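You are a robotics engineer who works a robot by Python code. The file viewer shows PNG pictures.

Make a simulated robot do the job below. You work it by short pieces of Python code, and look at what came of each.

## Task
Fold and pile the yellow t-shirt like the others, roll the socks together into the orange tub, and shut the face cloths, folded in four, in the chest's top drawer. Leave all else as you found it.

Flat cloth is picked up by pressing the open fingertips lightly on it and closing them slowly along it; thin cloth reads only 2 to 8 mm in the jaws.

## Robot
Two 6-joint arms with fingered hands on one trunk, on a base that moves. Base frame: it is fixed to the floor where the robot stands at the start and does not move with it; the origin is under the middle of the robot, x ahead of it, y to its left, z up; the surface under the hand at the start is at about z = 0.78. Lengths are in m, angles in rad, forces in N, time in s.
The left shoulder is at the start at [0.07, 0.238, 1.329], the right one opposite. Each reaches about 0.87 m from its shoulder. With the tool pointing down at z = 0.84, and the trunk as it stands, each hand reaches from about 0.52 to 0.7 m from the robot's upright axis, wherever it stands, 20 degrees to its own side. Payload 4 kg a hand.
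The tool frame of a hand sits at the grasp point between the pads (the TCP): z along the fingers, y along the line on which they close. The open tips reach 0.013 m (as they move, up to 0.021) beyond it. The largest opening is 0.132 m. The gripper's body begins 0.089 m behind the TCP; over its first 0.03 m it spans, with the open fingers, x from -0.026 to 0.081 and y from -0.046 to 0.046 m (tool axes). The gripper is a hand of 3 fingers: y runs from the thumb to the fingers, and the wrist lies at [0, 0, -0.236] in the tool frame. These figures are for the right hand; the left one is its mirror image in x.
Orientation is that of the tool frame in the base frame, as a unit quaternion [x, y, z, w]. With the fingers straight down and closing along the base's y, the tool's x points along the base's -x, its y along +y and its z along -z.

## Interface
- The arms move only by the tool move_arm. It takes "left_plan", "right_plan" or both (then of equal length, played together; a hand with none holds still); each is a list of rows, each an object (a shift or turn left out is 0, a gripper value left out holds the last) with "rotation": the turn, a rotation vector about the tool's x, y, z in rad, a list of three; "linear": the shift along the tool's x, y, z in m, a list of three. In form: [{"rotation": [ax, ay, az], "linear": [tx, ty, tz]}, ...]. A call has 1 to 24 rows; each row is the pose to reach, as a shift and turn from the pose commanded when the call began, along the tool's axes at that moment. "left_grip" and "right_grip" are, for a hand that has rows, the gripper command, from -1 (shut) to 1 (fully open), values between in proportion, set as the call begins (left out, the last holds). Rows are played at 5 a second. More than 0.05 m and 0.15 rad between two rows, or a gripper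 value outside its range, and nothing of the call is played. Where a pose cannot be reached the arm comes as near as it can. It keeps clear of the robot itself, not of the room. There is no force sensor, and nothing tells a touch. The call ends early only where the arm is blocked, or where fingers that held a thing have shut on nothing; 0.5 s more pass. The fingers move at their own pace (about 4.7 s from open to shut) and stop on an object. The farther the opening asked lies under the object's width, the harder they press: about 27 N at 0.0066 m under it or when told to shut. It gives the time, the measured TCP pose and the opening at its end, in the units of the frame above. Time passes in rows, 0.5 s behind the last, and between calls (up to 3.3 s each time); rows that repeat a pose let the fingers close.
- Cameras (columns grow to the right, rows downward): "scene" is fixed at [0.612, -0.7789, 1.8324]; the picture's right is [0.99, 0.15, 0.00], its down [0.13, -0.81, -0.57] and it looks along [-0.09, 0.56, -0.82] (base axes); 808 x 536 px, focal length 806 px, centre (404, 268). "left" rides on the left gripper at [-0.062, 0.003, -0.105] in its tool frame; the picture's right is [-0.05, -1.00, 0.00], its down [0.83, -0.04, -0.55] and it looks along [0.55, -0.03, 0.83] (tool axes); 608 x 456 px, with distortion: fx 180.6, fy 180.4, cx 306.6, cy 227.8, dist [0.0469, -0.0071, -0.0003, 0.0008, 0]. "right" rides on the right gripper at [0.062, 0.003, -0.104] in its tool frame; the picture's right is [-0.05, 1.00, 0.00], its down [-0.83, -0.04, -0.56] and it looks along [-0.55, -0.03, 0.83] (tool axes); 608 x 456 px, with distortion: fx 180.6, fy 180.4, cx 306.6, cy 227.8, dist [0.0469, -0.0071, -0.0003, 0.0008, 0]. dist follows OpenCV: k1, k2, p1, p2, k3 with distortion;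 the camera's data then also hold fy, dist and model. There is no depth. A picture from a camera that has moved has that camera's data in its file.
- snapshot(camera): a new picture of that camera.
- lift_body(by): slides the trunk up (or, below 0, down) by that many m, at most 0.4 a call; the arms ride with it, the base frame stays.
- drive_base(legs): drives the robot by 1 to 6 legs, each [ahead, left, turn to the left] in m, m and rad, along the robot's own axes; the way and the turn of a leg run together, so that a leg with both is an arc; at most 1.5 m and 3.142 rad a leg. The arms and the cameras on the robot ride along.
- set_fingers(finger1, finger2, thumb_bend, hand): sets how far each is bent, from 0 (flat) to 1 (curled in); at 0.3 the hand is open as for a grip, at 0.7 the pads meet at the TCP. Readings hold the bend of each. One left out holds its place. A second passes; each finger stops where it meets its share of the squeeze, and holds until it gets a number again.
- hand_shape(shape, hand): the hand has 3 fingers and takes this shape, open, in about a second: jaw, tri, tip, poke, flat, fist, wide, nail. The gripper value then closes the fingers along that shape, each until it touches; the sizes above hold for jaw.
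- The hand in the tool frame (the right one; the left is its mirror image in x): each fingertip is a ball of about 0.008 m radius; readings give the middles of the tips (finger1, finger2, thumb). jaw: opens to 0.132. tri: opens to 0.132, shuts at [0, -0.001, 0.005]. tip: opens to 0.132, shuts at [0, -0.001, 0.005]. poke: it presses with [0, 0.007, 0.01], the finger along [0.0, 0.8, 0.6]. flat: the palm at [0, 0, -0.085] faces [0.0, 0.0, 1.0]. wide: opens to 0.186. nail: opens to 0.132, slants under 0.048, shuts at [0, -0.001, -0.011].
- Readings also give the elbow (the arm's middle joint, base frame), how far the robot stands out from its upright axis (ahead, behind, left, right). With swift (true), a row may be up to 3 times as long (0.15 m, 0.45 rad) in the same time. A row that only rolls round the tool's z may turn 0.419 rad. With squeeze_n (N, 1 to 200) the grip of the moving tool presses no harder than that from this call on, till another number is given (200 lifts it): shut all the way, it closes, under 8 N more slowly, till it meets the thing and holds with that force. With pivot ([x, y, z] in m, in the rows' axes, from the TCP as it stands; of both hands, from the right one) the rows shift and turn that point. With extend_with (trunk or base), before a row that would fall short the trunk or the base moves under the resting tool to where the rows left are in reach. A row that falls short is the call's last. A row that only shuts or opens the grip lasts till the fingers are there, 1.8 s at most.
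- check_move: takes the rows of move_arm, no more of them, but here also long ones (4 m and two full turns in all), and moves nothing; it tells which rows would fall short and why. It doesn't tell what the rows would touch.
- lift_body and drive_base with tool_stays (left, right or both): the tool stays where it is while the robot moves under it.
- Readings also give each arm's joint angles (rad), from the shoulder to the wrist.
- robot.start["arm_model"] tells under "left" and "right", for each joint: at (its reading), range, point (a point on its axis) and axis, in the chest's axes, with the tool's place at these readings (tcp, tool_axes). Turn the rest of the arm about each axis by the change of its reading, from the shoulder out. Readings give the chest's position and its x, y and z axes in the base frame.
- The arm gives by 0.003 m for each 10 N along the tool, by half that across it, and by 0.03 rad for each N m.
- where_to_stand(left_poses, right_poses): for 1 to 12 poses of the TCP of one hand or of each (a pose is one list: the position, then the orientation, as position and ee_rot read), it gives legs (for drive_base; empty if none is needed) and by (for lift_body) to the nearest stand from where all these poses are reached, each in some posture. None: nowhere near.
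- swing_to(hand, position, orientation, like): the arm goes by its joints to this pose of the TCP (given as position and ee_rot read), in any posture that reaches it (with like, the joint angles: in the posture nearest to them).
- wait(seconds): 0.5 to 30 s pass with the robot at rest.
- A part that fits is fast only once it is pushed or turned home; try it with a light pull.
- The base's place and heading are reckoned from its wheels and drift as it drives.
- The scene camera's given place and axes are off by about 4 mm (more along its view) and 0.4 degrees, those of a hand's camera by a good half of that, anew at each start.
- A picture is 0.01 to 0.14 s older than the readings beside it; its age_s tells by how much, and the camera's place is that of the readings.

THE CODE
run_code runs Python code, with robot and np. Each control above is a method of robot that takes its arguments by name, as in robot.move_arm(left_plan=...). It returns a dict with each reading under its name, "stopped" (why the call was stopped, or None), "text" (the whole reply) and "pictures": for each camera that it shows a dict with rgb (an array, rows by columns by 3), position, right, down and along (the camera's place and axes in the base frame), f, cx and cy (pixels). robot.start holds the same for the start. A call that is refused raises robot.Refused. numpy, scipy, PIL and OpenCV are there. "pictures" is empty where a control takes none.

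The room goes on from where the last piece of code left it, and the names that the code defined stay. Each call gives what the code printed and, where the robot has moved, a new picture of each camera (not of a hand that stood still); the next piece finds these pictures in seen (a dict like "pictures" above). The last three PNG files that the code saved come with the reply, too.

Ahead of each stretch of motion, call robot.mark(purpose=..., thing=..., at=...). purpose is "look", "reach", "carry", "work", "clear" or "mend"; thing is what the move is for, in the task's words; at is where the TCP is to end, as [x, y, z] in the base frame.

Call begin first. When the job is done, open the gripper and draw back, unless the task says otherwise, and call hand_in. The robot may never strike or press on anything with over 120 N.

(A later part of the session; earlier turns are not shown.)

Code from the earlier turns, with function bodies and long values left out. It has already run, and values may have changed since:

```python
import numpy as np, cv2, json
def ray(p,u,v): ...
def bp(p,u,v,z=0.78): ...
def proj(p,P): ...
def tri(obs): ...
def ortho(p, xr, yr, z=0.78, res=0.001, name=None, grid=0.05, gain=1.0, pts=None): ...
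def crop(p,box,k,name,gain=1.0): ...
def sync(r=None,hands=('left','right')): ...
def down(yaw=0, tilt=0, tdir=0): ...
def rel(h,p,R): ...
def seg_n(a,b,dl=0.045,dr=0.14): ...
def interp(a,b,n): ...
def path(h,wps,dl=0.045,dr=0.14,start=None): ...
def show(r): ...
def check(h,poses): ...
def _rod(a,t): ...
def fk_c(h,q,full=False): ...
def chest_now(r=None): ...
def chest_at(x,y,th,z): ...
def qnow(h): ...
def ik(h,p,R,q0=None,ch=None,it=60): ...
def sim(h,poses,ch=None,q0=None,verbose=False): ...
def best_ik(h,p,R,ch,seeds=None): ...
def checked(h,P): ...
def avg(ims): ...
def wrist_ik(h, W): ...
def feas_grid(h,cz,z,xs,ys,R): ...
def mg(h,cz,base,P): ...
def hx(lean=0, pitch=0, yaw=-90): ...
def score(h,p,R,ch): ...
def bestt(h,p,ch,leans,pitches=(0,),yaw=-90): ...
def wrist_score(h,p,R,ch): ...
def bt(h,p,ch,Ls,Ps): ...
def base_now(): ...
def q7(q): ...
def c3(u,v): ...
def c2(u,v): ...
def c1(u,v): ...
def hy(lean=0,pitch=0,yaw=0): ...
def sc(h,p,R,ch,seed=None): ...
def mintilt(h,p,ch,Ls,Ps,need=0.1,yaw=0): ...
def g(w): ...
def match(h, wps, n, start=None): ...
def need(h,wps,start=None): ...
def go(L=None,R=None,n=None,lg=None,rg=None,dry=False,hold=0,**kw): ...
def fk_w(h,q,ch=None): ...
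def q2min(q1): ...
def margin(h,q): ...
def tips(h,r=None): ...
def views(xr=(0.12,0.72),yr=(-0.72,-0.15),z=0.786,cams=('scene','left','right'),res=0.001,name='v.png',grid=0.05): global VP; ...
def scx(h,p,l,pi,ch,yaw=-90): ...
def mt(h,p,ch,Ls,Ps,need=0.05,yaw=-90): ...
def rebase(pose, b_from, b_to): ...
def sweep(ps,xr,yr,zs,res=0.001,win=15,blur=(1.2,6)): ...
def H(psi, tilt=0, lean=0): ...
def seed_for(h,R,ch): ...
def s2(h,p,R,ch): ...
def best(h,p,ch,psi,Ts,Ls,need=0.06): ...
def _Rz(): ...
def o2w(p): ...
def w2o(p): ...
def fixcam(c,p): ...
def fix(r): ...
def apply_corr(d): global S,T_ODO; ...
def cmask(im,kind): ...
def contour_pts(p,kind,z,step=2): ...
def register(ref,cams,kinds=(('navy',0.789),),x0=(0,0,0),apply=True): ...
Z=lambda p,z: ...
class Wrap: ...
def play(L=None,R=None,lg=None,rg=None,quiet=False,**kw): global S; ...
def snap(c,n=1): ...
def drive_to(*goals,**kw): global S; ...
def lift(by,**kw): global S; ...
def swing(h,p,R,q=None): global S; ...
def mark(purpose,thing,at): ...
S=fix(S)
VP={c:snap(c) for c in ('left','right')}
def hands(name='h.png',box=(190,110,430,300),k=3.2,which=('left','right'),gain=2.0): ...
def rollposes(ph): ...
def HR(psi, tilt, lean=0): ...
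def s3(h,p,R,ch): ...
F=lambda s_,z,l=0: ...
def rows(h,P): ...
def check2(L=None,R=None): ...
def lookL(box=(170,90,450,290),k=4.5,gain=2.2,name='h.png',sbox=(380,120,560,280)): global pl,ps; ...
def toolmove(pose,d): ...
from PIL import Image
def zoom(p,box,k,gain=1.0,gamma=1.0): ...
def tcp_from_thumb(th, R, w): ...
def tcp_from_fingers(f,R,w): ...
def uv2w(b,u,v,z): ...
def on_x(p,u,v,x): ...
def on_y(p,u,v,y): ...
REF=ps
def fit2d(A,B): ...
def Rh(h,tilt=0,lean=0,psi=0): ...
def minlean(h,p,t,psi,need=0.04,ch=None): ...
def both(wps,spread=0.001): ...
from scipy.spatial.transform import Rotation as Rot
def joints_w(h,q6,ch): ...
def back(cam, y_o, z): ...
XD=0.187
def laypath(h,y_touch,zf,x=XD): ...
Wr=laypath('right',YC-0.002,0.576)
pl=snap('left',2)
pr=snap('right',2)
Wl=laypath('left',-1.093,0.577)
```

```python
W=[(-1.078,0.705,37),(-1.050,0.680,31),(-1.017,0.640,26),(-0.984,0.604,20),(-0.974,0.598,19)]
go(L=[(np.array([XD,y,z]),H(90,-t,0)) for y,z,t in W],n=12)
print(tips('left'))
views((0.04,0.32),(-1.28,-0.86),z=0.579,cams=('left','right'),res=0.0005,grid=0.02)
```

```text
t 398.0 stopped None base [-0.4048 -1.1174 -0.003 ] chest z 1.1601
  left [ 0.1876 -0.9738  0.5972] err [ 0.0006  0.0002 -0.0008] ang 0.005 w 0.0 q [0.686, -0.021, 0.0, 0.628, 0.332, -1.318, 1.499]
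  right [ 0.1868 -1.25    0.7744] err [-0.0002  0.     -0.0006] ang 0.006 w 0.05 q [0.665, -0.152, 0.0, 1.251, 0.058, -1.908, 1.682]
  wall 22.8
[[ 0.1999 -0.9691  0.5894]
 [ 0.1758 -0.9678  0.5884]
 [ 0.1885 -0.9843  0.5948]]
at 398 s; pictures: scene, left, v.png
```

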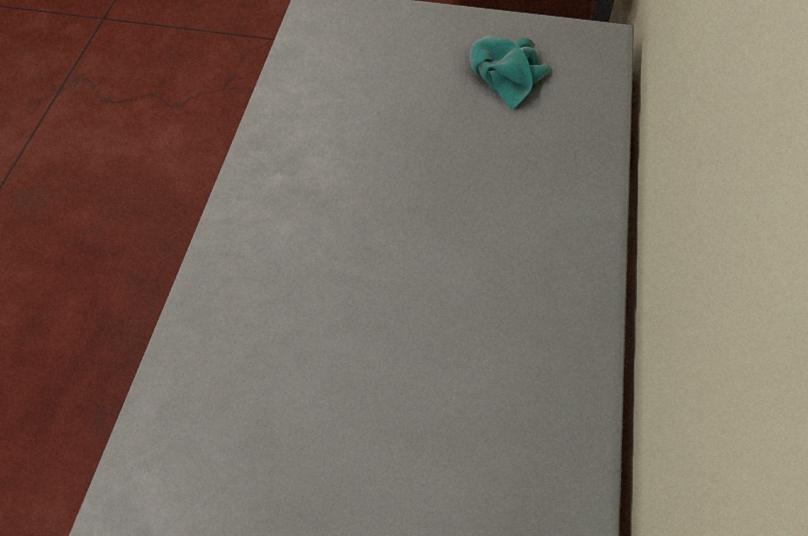

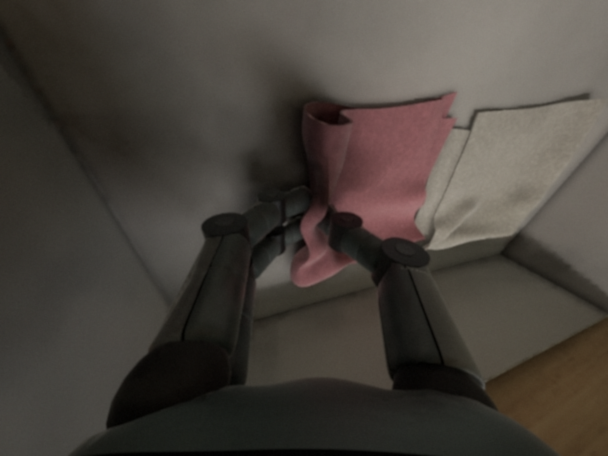

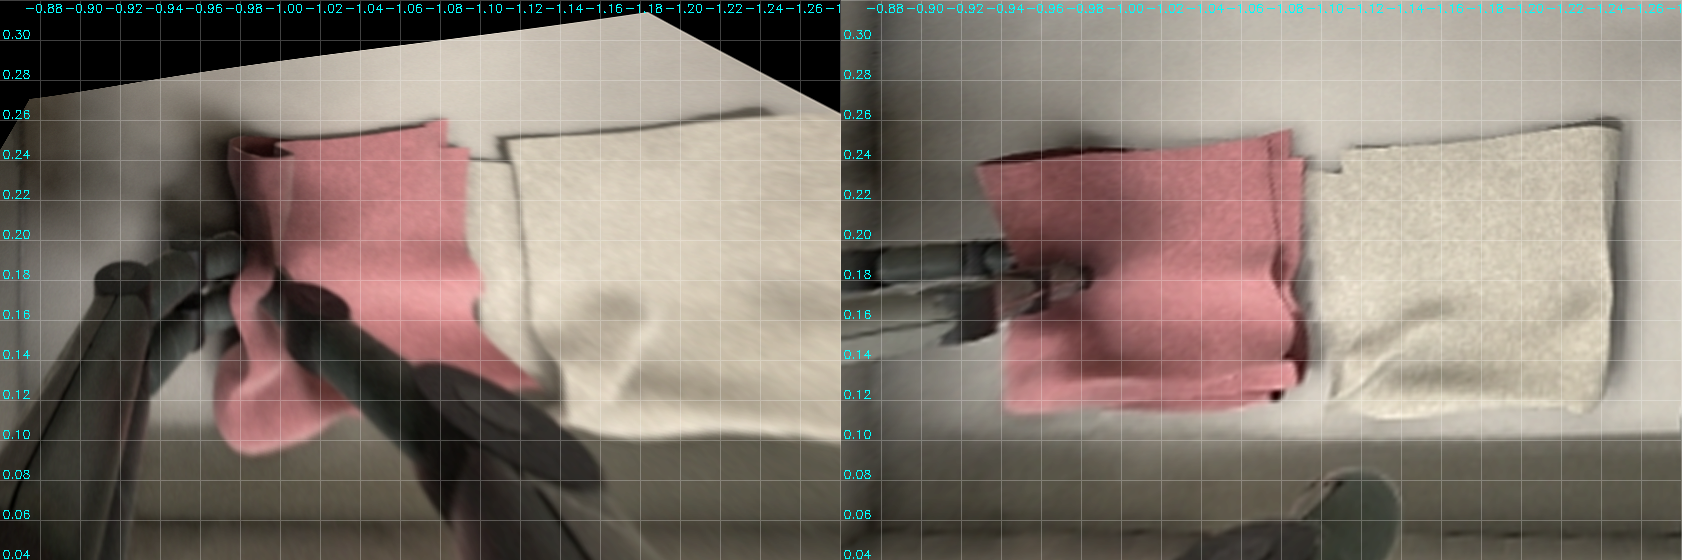

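```python
mark('clear','face cloths',[XD,-0.965,0.78])
go(L=[(np.array([XD,-0.955,0.599]),H(90,-10,0)),(np.array([XD,-0.940,0.602]),H(90,-1,0))],n=7,lg=g(0.03))
go(L=[(np.array([XD,-0.942,0.64]),H(90,-1,0)),(np.array([XD,-0.96,0.775]),H(90,-6,0))],n=7,lg=g(0.05))
views((0.04,0.32),(-1.28,-0.86),z=0.58,cams=('left','right'),res=0.0005,grid=0.02)
Image.fromarray(np.hstack([zoom(VP['left'],(220,60,480,250),3.6,2),zoom(VP['right'],(110,60,370,250),3.6,2)])).save('a.png')
```

```text
t 399.8 stopped None base [-0.4048 -1.1174 -0.003 ] chest z 1.1601
  left [ 0.1877 -0.9398  0.6012] err [ 0.0007  0.0002 -0.0008] ang 0.003 w 0.0314 q [0.667, -0.089, 0.0, 0.714, -0.051, -1.379, 1.637]
  right [ 0.1869 -1.25    0.7744] err [-0.0001  0.     -0.0006] ang 0.006 w 0.05 q [0.665, -0.152, 0.0, 1.251, 0.058, -1.908, 1.682]
  wall 8.5
t 401.6 stopped None base [-0.4048 -1.1174 -0.003 ] chest z 1.1601
  left [ 0.1868 -0.9596  0.7743] err [-0.0002  0.0004 -0.0007] ang 0.003 w 0.0507 q [0.654, -0.119, 0.0, 1.283, 0.009, -1.927, 1.648]
  right [ 0.1869 -1.2501  0.7744] err [-0.0001 -0.0001 -0.0006] ang 0.006 w 0.05 q [0.665, -0.152, 0.0, 1.25, 0.058, -1.908, 1.682]
  wall 3.2
at 402 s; pictures: scene, left, v.png, a.png
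```

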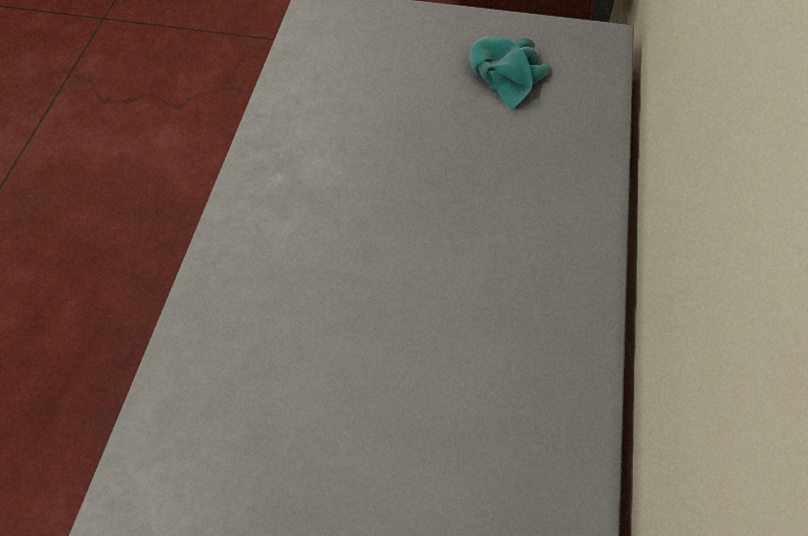

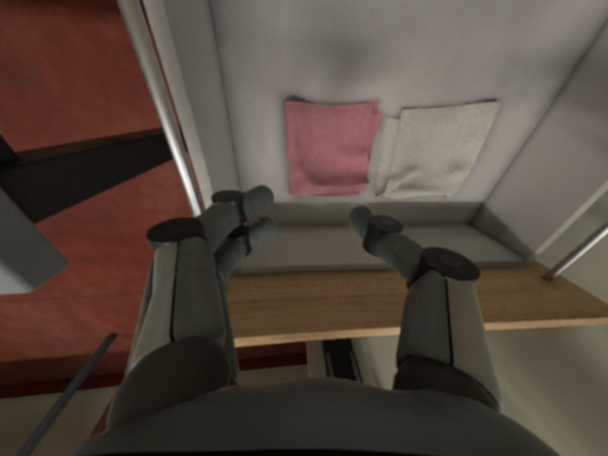

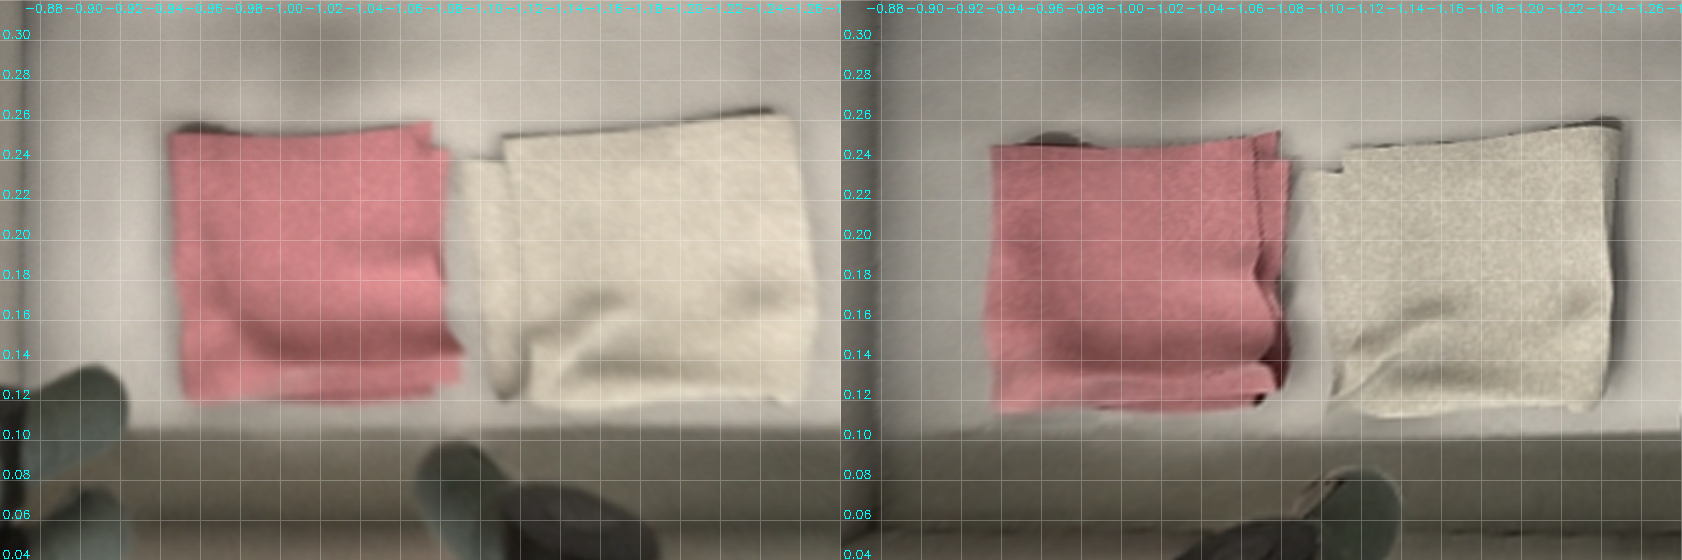

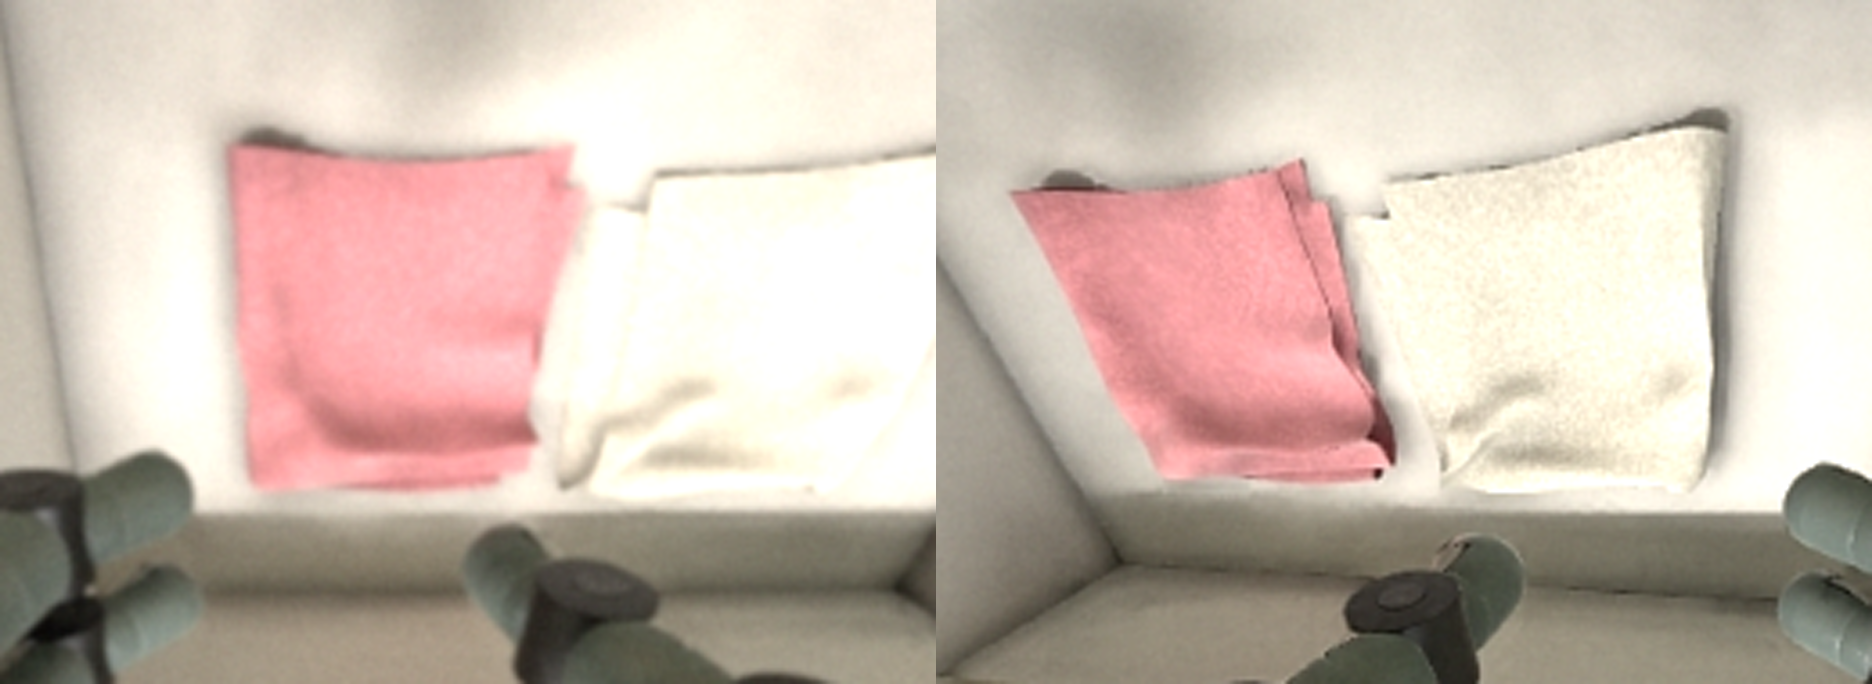

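```python
DR=dict(base=base_now().copy())
mark('reach','face cloths',[0.636,0.35,0.80])
lift(0.16)
drive_to((-0.38,-0.50,0),(0.03,0.11,0))
ps=snap('scene',4)
views((0.45,0.85),(0.15,0.65),z=0.785,cams=('scene','left'),res=0.0006,grid=0.02)
```

```text
t 404.1 stopped None base [-0.4048 -1.1174 -0.003 ] chest z 1.3193
  left [ 0.1874 -0.9592  0.9331] err [0. 0. 0.] ang 0.000 w 0.0507 q [0.654, -0.117, 0.0, 1.281, 0.009, -1.929, 1.646]
  right [ 0.1875 -1.2505  0.9329] err [0. 0. 0.] ang 0.000 w 0.05 q [0.665, -0.152, 0.0, 1.251, 0.058, -1.908, 1.682]
legs [[0.024 0.617 0.003]
 [0.41  0.61  0.   ]]
t 411.6 stopped None base [ 0.0465  0.1024 -0.01  ] chest z 1.3193
  left [0.6439 0.2605 0.934 ] err [0. 0. 0.] ang 0.000 w 0.0507 q [0.656, -0.117, 0.0, 1.283, 0.012, -1.93, 1.648]
  right [ 0.643  -0.0301  0.9338] err [0. 0. 0.] ang 0.000 w 0.05 q [0.665, -0.152, 0.0, 1.253, 0.058, -1.909, 1.682]
at 412 s; pictures: scene, right, left, v.png
```

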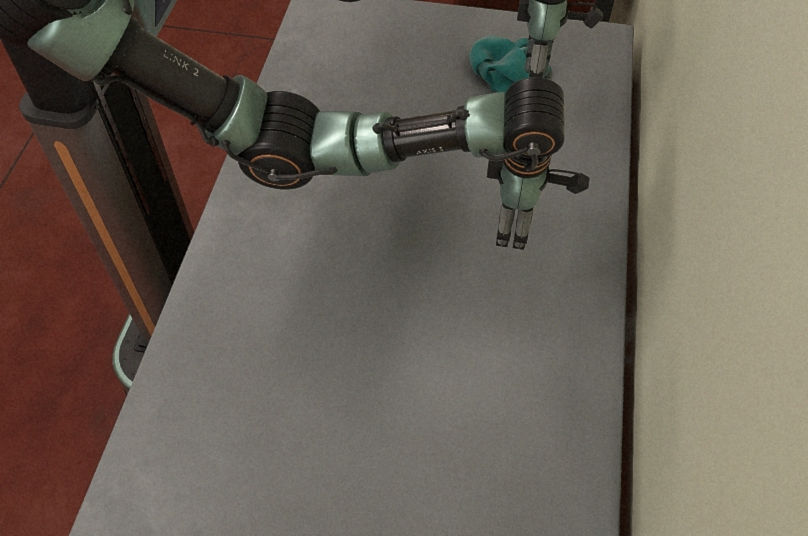

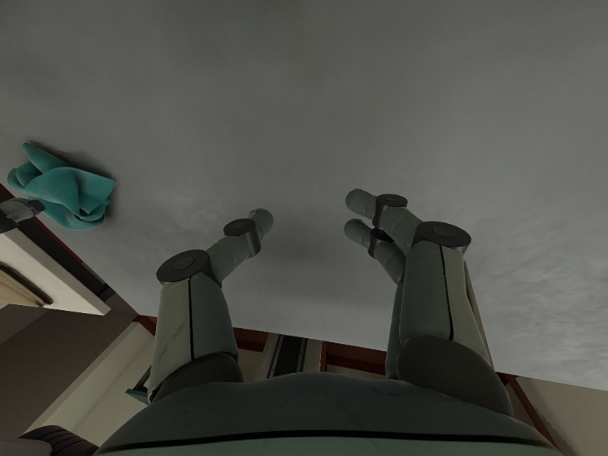

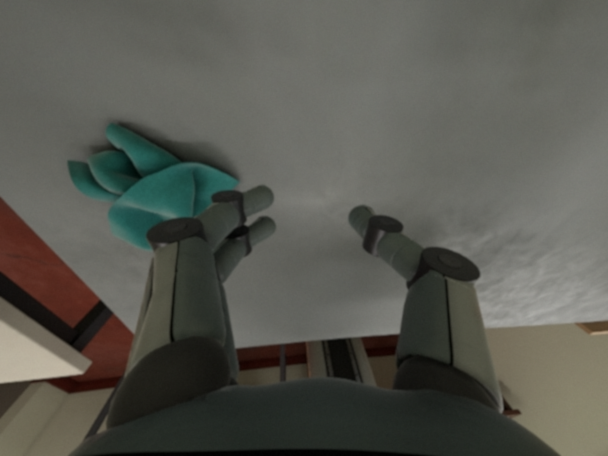

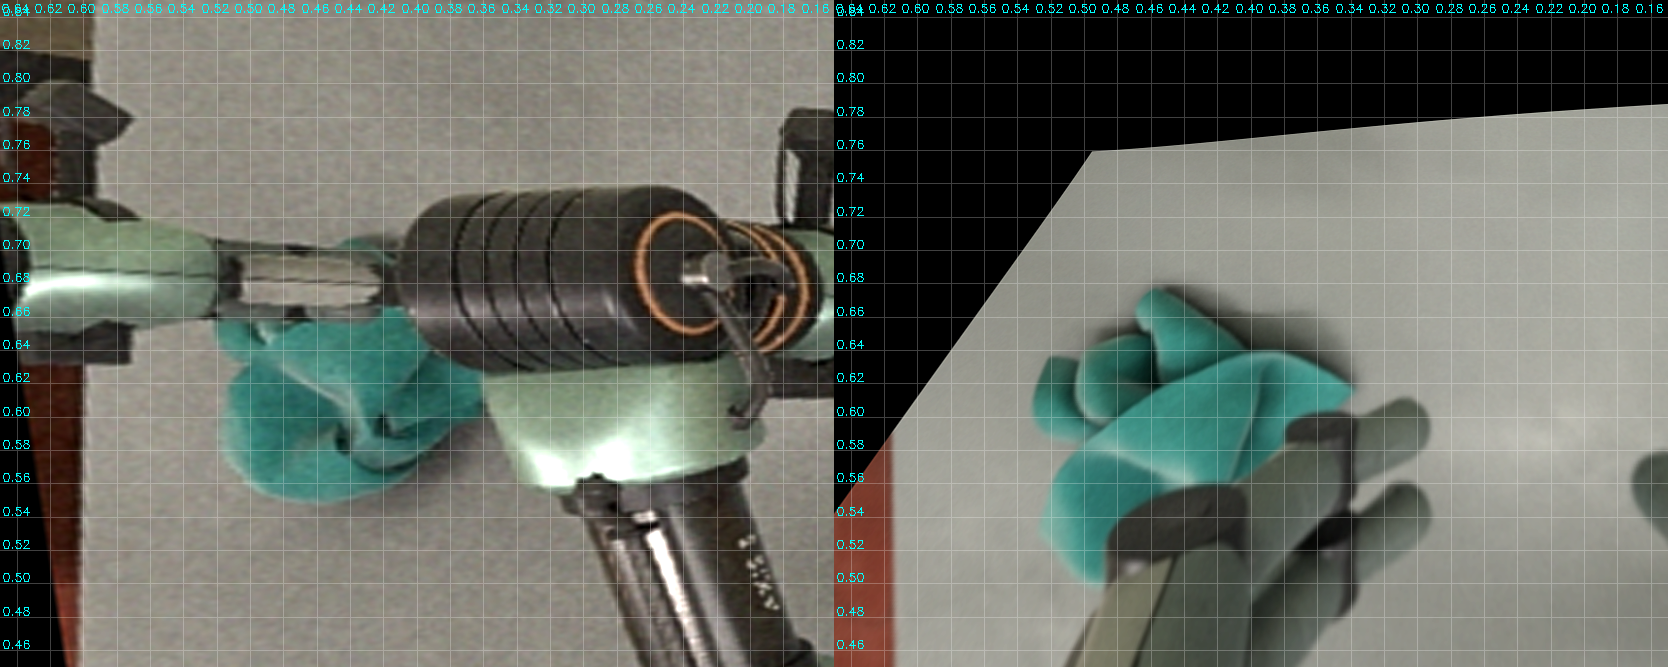

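```python
pl=snap('left',4); pr=snap('right',4)
def edge_v(p,u,v0,v1):
    a=p['rgb'][v0:v1,u-2:u+3].astype(float).mean(1); gr=np.abs(np.diff(a,axis=0)).sum(1); i=int(np.argmax(gr)); 
    w=gr[max(i-1,0):i+2]; return v0+max(i-1,0)+0.5+float((w*np.arange(len(w))).sum()/w.sum())
E1=[bp(pl,u,edge_v(pl,u,v0,v1),0.783) for u,v0,v1 in ((250,335,352),(290,333,350),(385,328,345),(500,318,336),(560,315,332))]
E2=[bp(pr,u,edge_v(pr,u,v0,v1),0.783) for u,v0,v1 in ((250,322,338),(350,337,354),(375,341,358),(540,368,386),(590,375,393))]
print(np.round(E1,3),np.round(E2,3))
print('corner L',bp(pl,239,181,0.787),'R',bp(pr,115,181,0.787),tri([(pl,239,181),(pr,115,181)]))
Image.fromarray(np.hstack([zoom(pl,(50,100,290,270),4,1.8),zoom(pr,(0,110,160,280),4,1.8)])).save('a.png')
Es=[bp(REF,u,v,0.783) for u,v in ((69.5,535),(290.5,0))]; print(Es)
```

```text
[[ 0.142  0.379  0.783]
 [ 0.141  0.269  0.783]
 [ 0.142 -0.017  0.783]
 [ 0.147 -0.39   0.783]
 [ 0.145 -0.6    0.783]] [[ 0.144  0.202  0.783]
 [ 0.146 -0.097  0.783]
 [ 0.147 -0.162  0.783]
 [ 0.149 -0.51   0.783]
 [ 0.15  -0.596  0.783]]
corner L [0.6171 0.3371 0.787 ] R [0.6109 0.3297 0.787 ] (array([0.6114, 0.3391, 0.78  ]), [0.003016895863207633, 0.0030168958632075023])
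[array([ 0.1387, -0.5399,  0.783 ]), array([0.1669, 0.5676, 0.783 ])]
at 412 s; pictures: a.png
```

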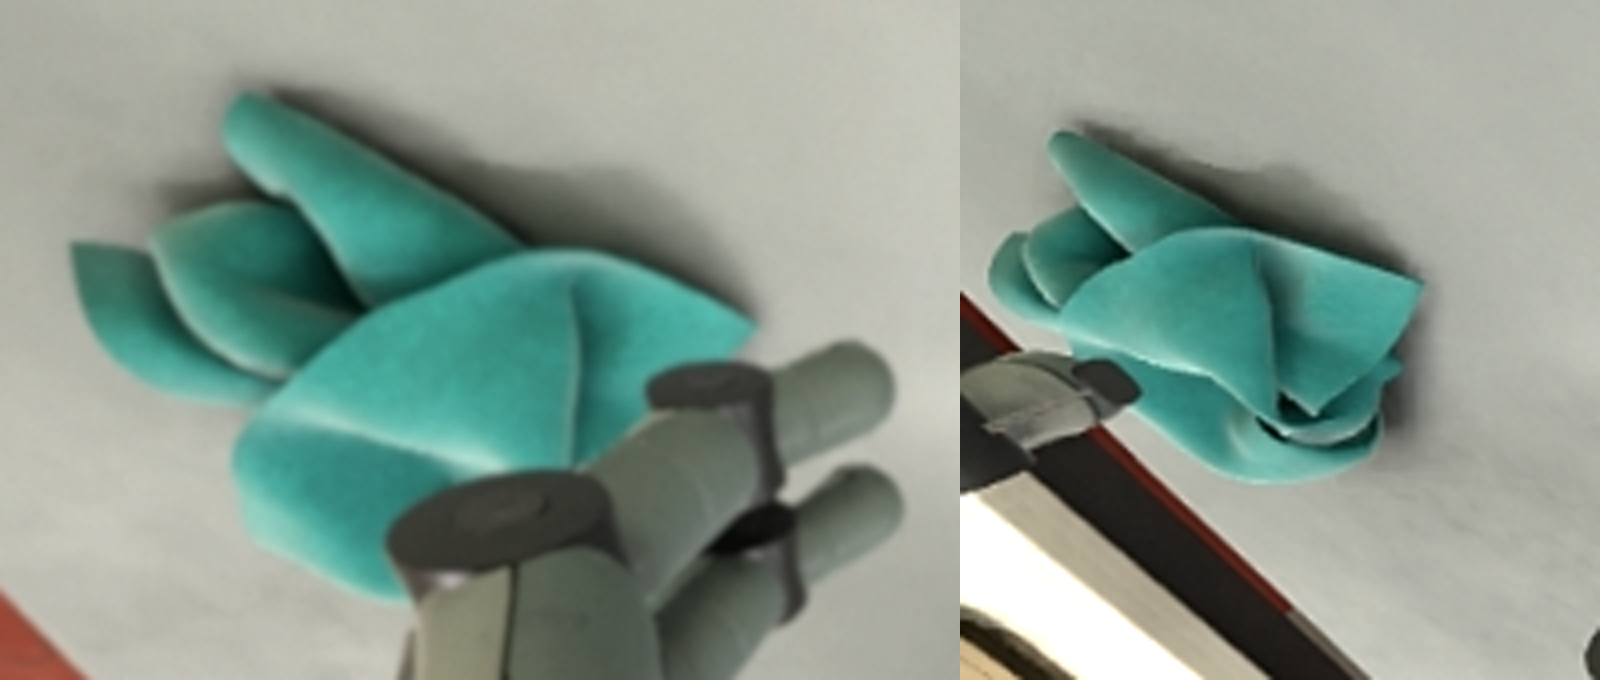

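```python
th=-0.0315; Rm=np.array([[np.cos(th),-np.sin(th)],[np.sin(th),np.cos(th)]])
t=np.array([0.639,0.318])-Rm@np.array([0.616,0.338])
apply_corr([t[0],t[1],th]); sync(); print(base_now())
ch=chest_now()
def pointR(head,down_deg,roll=0):
    # fingers toward heading, pitched down; roll 0: thumb below, fingers above
    return H(head,90-down_deg,0)*Rot.from_rotvec([0,0,np.radians(roll)])
for p in ((0.68,0.12,1.17),(0.66,0.14,1.17),(0.68,0.14,1.19)):
    print(p,[(hd,dn,s3('left',np.array(p),pointR(hd,dn),ch)) for hd in (-15,-30,-45) for dn in (25,40,55)])
for p in ((0.52,-0.10,0.96),(0.66,0.08,0.92),(0.62,0.08,0.92)):
    print(p,[(hd,dn,s3('right',np.array(p),pointR(hd,dn),ch)) for hd in (35,55,75,90) for dn in (10,30,50)])
```

```text
[ 0.0623  0.1004 -0.0415]
(0.68, 0.12, 1.17) [(-15, 25, -2.36), (-15, 40, -2.1), (-15, 55, -1.38), (-30, 25, -0.61), (-30, 40, -0.66), (-30, 55, -0.52), (-45, 25, -0.04), (-45, 40, -0.05), (-45, 55, -0.03)]
(0.66, 0.14, 1.17) [(-15, 25, -2.3), (-15, 40, -2.07), (-15, 55, -1.34), (-30, 25, -0.39), (-30, 40, -0.49), (-30, 55, -0.41), (-45, 25, 0.02), (-45, 40, -0.01), (-45, 55, -0.29)]
(0.68, 0.14, 1.19) [(-15, 25, -1.86), (-15, 40, -1.56), (-15, 55, -0.94), (-30, 25, -0.16), (-30, 40, -0.19), (-30, 55, -0.13), (-45, 25, 0.07), (-45, 40, 0.05), (-45, 55, -0.24)]
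(0.52, -0.1, 0.96) [(35, 10, 0.5), (35, 30, 0.31), (35, 50, 0.26), (55, 10, 0.7), (55, 30, 0.5), (55, 50, 0.4), (75, 10, 0.64), (75, 30, 0.62), (75, 50, 0.32), (90, 10, 0.3), (90, 30, 0.31), (90, 50, 0.13)]
(0.66, 0.08, 0.92) [(35, 10, -0.09), (35, 30, -0.2), (35, 50, -0.35), (55, 10, 0.06), (55, 30, -0.02), (55, 50, -0.14), (75, 10, 0.18), (75, 30, 0.11), (75, 50, 0.01), (90, 10, -0.05), (90, 30, 0.2), (90, 50, 0.09)]
(0.62, 0.08, 0.92) [(35, 10, -0.12), (35, 30, -0.12), (35, 50, -0.77), (55, 10, 0.06), (55, 30, -0.04), (55, 50, -0.19), (75, 10, 0.13), (75, 30, 0.06), (75, 50, -0.06), (90, 10, 0.23), (90, 30, 0.15), (90, 50, 0.02)]
at 412 s; pictures: none, as the robot has not moved
```

```python
import inspect
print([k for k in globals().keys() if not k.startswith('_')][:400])
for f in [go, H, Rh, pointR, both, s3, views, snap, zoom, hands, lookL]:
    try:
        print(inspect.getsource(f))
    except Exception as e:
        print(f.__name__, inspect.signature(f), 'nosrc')
show(S)
```

```text
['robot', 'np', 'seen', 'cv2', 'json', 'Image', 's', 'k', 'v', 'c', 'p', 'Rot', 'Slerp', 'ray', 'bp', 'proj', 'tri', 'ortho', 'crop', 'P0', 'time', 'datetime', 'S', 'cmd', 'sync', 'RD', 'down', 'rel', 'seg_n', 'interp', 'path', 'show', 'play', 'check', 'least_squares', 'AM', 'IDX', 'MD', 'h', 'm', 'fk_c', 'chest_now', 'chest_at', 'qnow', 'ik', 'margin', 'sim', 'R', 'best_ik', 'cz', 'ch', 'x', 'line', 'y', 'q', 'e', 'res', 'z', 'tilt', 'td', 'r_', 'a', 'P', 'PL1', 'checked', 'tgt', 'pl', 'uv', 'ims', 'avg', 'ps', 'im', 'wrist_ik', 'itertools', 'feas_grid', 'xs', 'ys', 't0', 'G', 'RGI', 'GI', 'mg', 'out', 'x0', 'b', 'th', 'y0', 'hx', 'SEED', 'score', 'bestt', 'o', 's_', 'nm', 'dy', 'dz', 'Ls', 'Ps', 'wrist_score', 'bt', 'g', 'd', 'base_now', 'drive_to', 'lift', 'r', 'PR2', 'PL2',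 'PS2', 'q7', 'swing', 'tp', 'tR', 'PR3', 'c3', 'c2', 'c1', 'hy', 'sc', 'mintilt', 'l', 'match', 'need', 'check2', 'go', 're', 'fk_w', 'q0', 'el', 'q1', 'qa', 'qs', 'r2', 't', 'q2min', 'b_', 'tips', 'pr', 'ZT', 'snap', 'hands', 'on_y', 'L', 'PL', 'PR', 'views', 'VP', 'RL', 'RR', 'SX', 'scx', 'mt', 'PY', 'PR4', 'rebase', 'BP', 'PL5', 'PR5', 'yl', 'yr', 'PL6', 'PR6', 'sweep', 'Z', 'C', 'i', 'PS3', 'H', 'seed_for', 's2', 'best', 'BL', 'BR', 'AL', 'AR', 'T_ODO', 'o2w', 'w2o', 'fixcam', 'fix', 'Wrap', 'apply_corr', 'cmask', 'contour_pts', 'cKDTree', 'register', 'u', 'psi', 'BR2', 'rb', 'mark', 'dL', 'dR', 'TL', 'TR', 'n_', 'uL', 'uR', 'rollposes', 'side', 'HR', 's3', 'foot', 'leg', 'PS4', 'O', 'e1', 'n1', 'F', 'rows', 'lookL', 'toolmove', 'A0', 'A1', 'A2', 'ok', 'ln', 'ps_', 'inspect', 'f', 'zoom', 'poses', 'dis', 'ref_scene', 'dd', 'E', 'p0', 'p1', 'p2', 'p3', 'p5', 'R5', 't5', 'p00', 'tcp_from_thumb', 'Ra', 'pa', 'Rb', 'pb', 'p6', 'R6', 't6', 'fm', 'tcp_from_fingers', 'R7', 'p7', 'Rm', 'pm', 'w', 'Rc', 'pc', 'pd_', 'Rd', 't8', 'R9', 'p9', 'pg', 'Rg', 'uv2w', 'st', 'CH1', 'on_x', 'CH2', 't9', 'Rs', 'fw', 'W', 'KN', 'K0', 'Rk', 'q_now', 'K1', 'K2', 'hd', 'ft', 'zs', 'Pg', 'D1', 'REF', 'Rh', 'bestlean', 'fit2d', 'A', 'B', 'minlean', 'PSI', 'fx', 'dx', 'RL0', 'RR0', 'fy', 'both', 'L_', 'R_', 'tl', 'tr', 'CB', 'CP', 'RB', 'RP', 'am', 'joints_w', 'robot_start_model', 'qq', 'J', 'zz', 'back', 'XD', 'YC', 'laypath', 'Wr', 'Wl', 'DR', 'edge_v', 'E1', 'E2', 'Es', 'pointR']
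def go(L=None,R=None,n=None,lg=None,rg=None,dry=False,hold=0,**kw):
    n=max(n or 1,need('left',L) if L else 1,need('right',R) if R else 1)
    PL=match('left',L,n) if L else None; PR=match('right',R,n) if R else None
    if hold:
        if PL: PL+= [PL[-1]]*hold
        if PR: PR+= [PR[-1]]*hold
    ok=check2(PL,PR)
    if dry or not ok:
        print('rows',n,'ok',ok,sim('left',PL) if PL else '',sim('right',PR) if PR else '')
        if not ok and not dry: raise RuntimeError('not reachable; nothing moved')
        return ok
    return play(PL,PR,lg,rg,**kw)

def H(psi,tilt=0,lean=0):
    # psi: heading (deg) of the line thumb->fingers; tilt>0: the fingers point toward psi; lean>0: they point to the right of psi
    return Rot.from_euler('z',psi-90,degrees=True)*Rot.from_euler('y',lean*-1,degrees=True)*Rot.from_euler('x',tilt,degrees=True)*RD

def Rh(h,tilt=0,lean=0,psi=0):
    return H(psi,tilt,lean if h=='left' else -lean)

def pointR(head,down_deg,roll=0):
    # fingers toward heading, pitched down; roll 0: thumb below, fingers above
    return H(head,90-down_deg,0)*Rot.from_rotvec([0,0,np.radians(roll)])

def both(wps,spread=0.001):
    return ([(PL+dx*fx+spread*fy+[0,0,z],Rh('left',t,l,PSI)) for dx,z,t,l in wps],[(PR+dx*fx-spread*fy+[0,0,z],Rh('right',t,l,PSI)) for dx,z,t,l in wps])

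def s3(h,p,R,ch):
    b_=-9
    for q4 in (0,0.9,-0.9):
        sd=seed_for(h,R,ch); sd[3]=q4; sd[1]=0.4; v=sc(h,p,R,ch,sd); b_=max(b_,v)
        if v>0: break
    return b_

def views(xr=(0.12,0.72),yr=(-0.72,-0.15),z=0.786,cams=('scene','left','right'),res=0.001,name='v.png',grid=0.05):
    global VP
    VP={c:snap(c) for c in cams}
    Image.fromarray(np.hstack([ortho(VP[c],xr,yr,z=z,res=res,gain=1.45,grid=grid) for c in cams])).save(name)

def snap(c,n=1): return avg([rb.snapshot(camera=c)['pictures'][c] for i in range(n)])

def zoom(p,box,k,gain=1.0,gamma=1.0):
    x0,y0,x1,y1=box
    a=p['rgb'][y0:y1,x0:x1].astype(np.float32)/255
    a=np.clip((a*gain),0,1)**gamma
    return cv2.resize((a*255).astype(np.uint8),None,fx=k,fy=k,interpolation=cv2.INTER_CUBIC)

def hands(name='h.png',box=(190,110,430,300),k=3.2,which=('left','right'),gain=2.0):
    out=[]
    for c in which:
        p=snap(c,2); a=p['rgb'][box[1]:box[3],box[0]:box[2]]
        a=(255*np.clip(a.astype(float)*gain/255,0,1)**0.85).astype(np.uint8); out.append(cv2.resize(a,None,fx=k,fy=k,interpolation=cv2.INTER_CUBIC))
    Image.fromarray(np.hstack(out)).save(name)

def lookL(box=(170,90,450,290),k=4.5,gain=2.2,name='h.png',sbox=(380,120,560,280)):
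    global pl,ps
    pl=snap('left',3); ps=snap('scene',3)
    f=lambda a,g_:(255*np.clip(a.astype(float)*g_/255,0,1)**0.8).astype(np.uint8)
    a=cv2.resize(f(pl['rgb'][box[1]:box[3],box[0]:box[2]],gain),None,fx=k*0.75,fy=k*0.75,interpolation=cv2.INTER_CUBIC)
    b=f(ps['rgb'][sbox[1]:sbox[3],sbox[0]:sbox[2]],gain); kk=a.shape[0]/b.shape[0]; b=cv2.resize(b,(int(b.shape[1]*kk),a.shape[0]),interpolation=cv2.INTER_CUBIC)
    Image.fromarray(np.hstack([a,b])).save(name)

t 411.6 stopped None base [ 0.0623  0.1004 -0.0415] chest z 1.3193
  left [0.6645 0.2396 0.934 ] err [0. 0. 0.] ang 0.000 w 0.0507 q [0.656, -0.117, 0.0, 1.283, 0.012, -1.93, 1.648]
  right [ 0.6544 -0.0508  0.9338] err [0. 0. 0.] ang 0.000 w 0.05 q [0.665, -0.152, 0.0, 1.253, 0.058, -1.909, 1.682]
at 412 s; pictures: none, as the robot has not moved
```

```python
views(xr=(0.45,0.80),yr=(0.22,0.62),z=0.792,res=0.0007)
Image.fromarray(np.hstack([zoom(REF,(440,20,640,180),4,1.8,0.8),zoom(VP['scene'],(440,20,640,180),4,1.8,0.8)])).save('z.png')
Image.fromarray(np.vstack([VP['left']['rgb'],VP['right']['rgb']])).save('h.png')
```

```text
at 412 s; pictures: v.png, z.png, h.png
```

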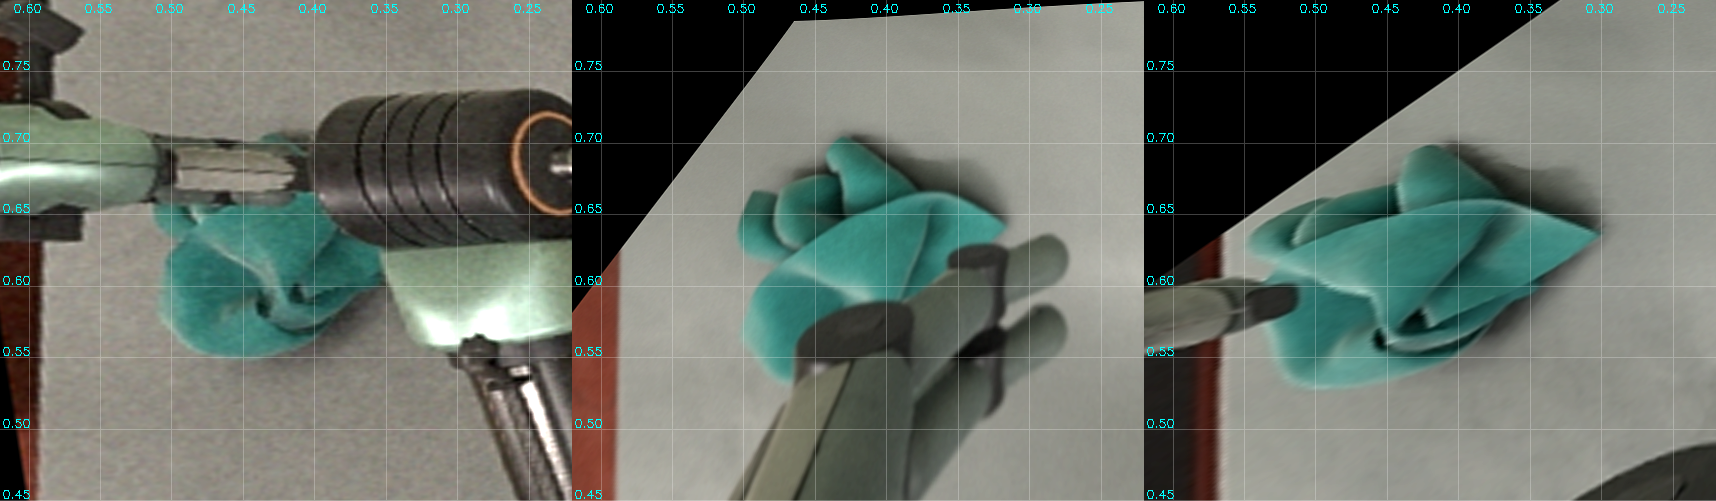

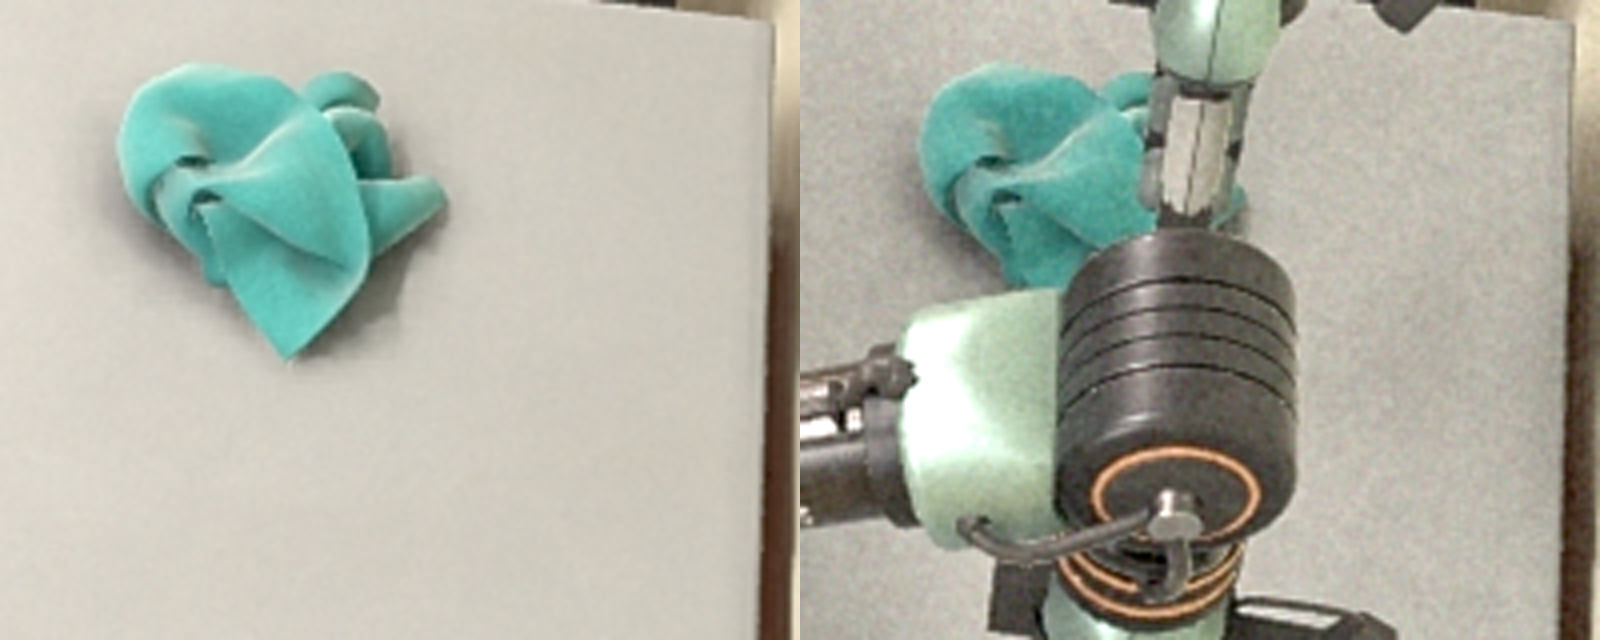

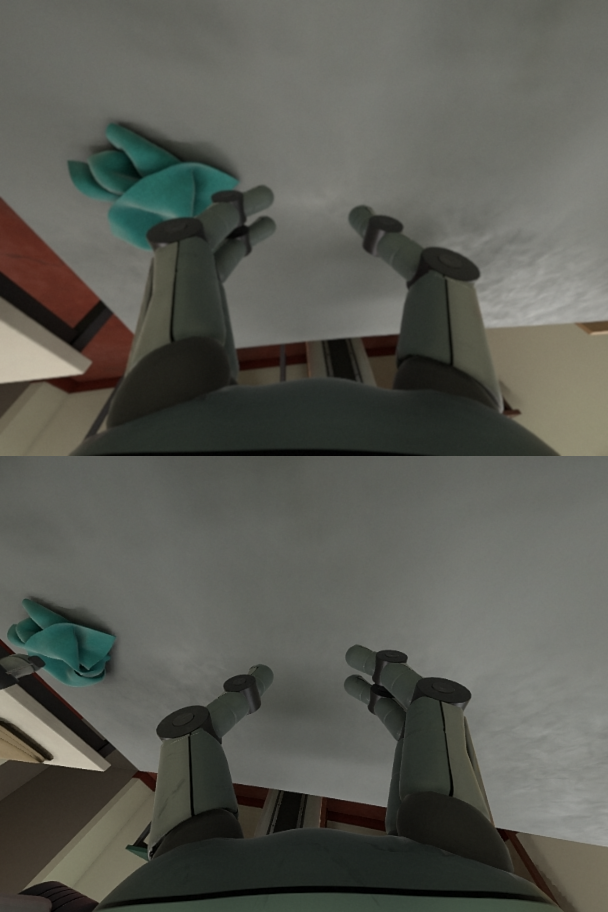

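```python
pg=np.array([0.638,0.348,0.795])
print(minlean('left',pg,0,6), s3('left',pg,Rh('left',0,0,6),chest_now()))
Lw=[(np.array([0.645,0.32,0.91]),Rh('left',0,0,30)),(pg+[0,0,0.045],Rh('left',0,0,6))]
Rw=[(np.array([0.58,-0.12,0.96]),H(-20,20,0)),(np.array([0.50,-0.12,0.96]),pointR(55,30))]
go(L=Lw,R=Rw,dry=True)
for w in Rw: print(s3('right',w[0],w[1],chest_now()))
```

```text
0 0.28
right hand would fall short: row 5, 6, 7, 8, 9, 10, 11, 12, 13, 14, 15, 16, 17, 18, 19, 20 (row 5: the arm would meet the robot's body; short by 0.006 m and 0.087 rad; another posture of the arm reaches the last pose; with extend_with the robot looks for a place from which the rows are in reach)
left fingertips at the last pose, as now bent (base frame): [[0.563, 0.434, 0.836], [0.558, 0.458, 0.836], [0.495, 0.431, 0.837]]
right fingertips at the last pose, as now bent (base frame): [[0.448, -0.019, 0.986], [0.469, -0.03, 0.986], [0.443, -0.055, 0.929]]
rows 20 ok False {'err': 0.0, 'margin': 0.07, 'jump': np.float64(0.08), 'q': array([ 0.5 ,  0.07,  1.25,  0.06, -1.74,  0.12])} {'err': 0.0, 'margin': -0.12, 'jump': np.float64(0.26), 'q': array([-0.31,  0.75,  2.04,  1.51, -0.86, -0.98])}
-0.11
0.47
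at 412 s; pictures: scene
```

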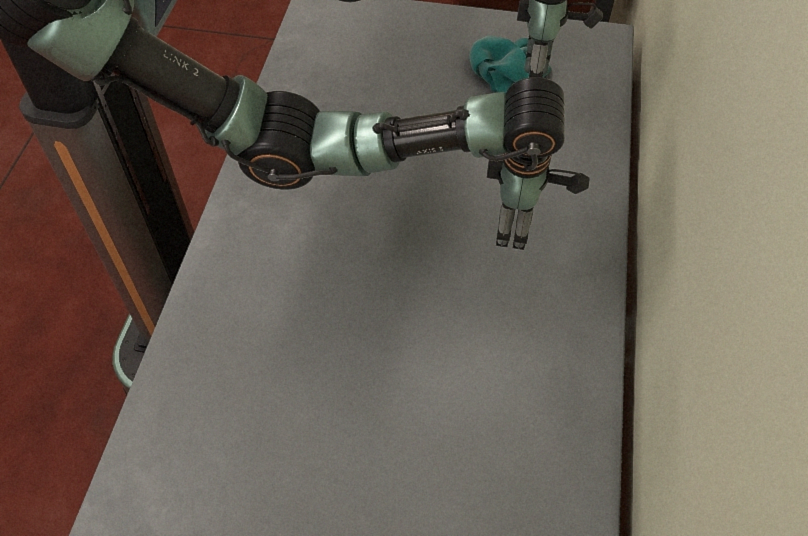

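```python
pe=np.array([0.52,-0.13,0.95]); Re=pointR(55,30)
res=[]
for pm in ([0.62,-0.14,0.93],[0.60,-0.20,0.93],[0.64,-0.12,0.94],[0.62,-0.18,0.95]):
    for Rm in ((-20,20,0),(-10,20,-10),(0,30,0),(-30,10,-10),(-10,30,-20),(-30,10,-20)):
        W=[(np.array(pm),H(*Rm)),(pe,Re)]
        n=need('right',W); o=sim('right',match('right',W,n))
        res.append((o['margin'],n,pm,Rm,o['jump']))
W=[(pe,Re)]; n=need('right',W); print('direct',n,sim('right',match('right',W,n)))
res.sort(key=lambda t:-t[0]); 
for r_ in res[:8]: print(r_)
```

```text
direct 19 {'err': 0.0, 'margin': -0.02, 'jump': np.float64(0.21), 'q': array([-0.23,  0.69,  1.95,  1.51, -0.93, -1.03])}
(0.11, 19, [0.62, -0.14, 0.93], (-30, 10, -20), np.float64(0.22))
(0.11, 19, [0.6, -0.2, 0.93], (-10, 30, -20), np.float64(0.21))
(0.11, 19, [0.64, -0.12, 0.94], (-30, 10, -20), np.float64(0.22))
(0.1, 20, [0.62, -0.14, 0.93], (-30, 10, -10), np.float64(0.22))
(0.1, 20, [0.6, -0.2, 0.93], (-10, 20, -10), np.float64(0.22))
(0.1, 19, [0.6, -0.2, 0.93], (-30, 10, -20), np.float64(0.21))
(0.1, 20, [0.64, -0.12, 0.94], (-30, 10, -10), np.float64(0.23))
(0.1, 20, [0.62, -0.18, 0.95], (-10, 20, -10), np.float64(0.23))
at 412 s; pictures: none, as the robot has not moved
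```

```python
Rw=[(np.array([0.62,-0.14,0.93]),H(-30,10,-20)),(pe,Re)]
mark('reach','teal face cloth',pg)
go(L=Lw,R=Rw,lg=g(0.038),rg=g(0.07))
views(xr=(0.52,0.76),yr=(0.26,0.54),z=0.790,res=0.0005)
Image.fromarray(np.hstack([zoom(VP['left'],(170,60,450,300),3,1.8,0.85),zoom(VP['scene'],(440,20,620,164),5,1.8,0.8)])).save('z.png')
print(tips('left'))
```

```text
t 415.9 stopped None base [ 0.0625  0.1005 -0.0415] chest z 1.3193
  left [0.6379 0.3475 0.8398] err [-0.0001 -0.0005 -0.0002] ang 0.004 w 0.0385 q [0.494, 0.07, 0.0, 1.25, 0.061, -1.744, 0.122]
  right [ 0.5199 -0.1313  0.9497] err [-0.0001 -0.0013 -0.0003] ang 0.004 w 0.0692 q [-0.237, 0.695, 0.0, 1.953, 1.51, -0.925, -1.026]
  wall 4.6
[[0.6667 0.3382 0.8345]
 [0.6641 0.3625 0.8346]
 [0.6107 0.3439 0.8354]]
at 416 s; pictures: scene, right, left, v.png, z.png
```

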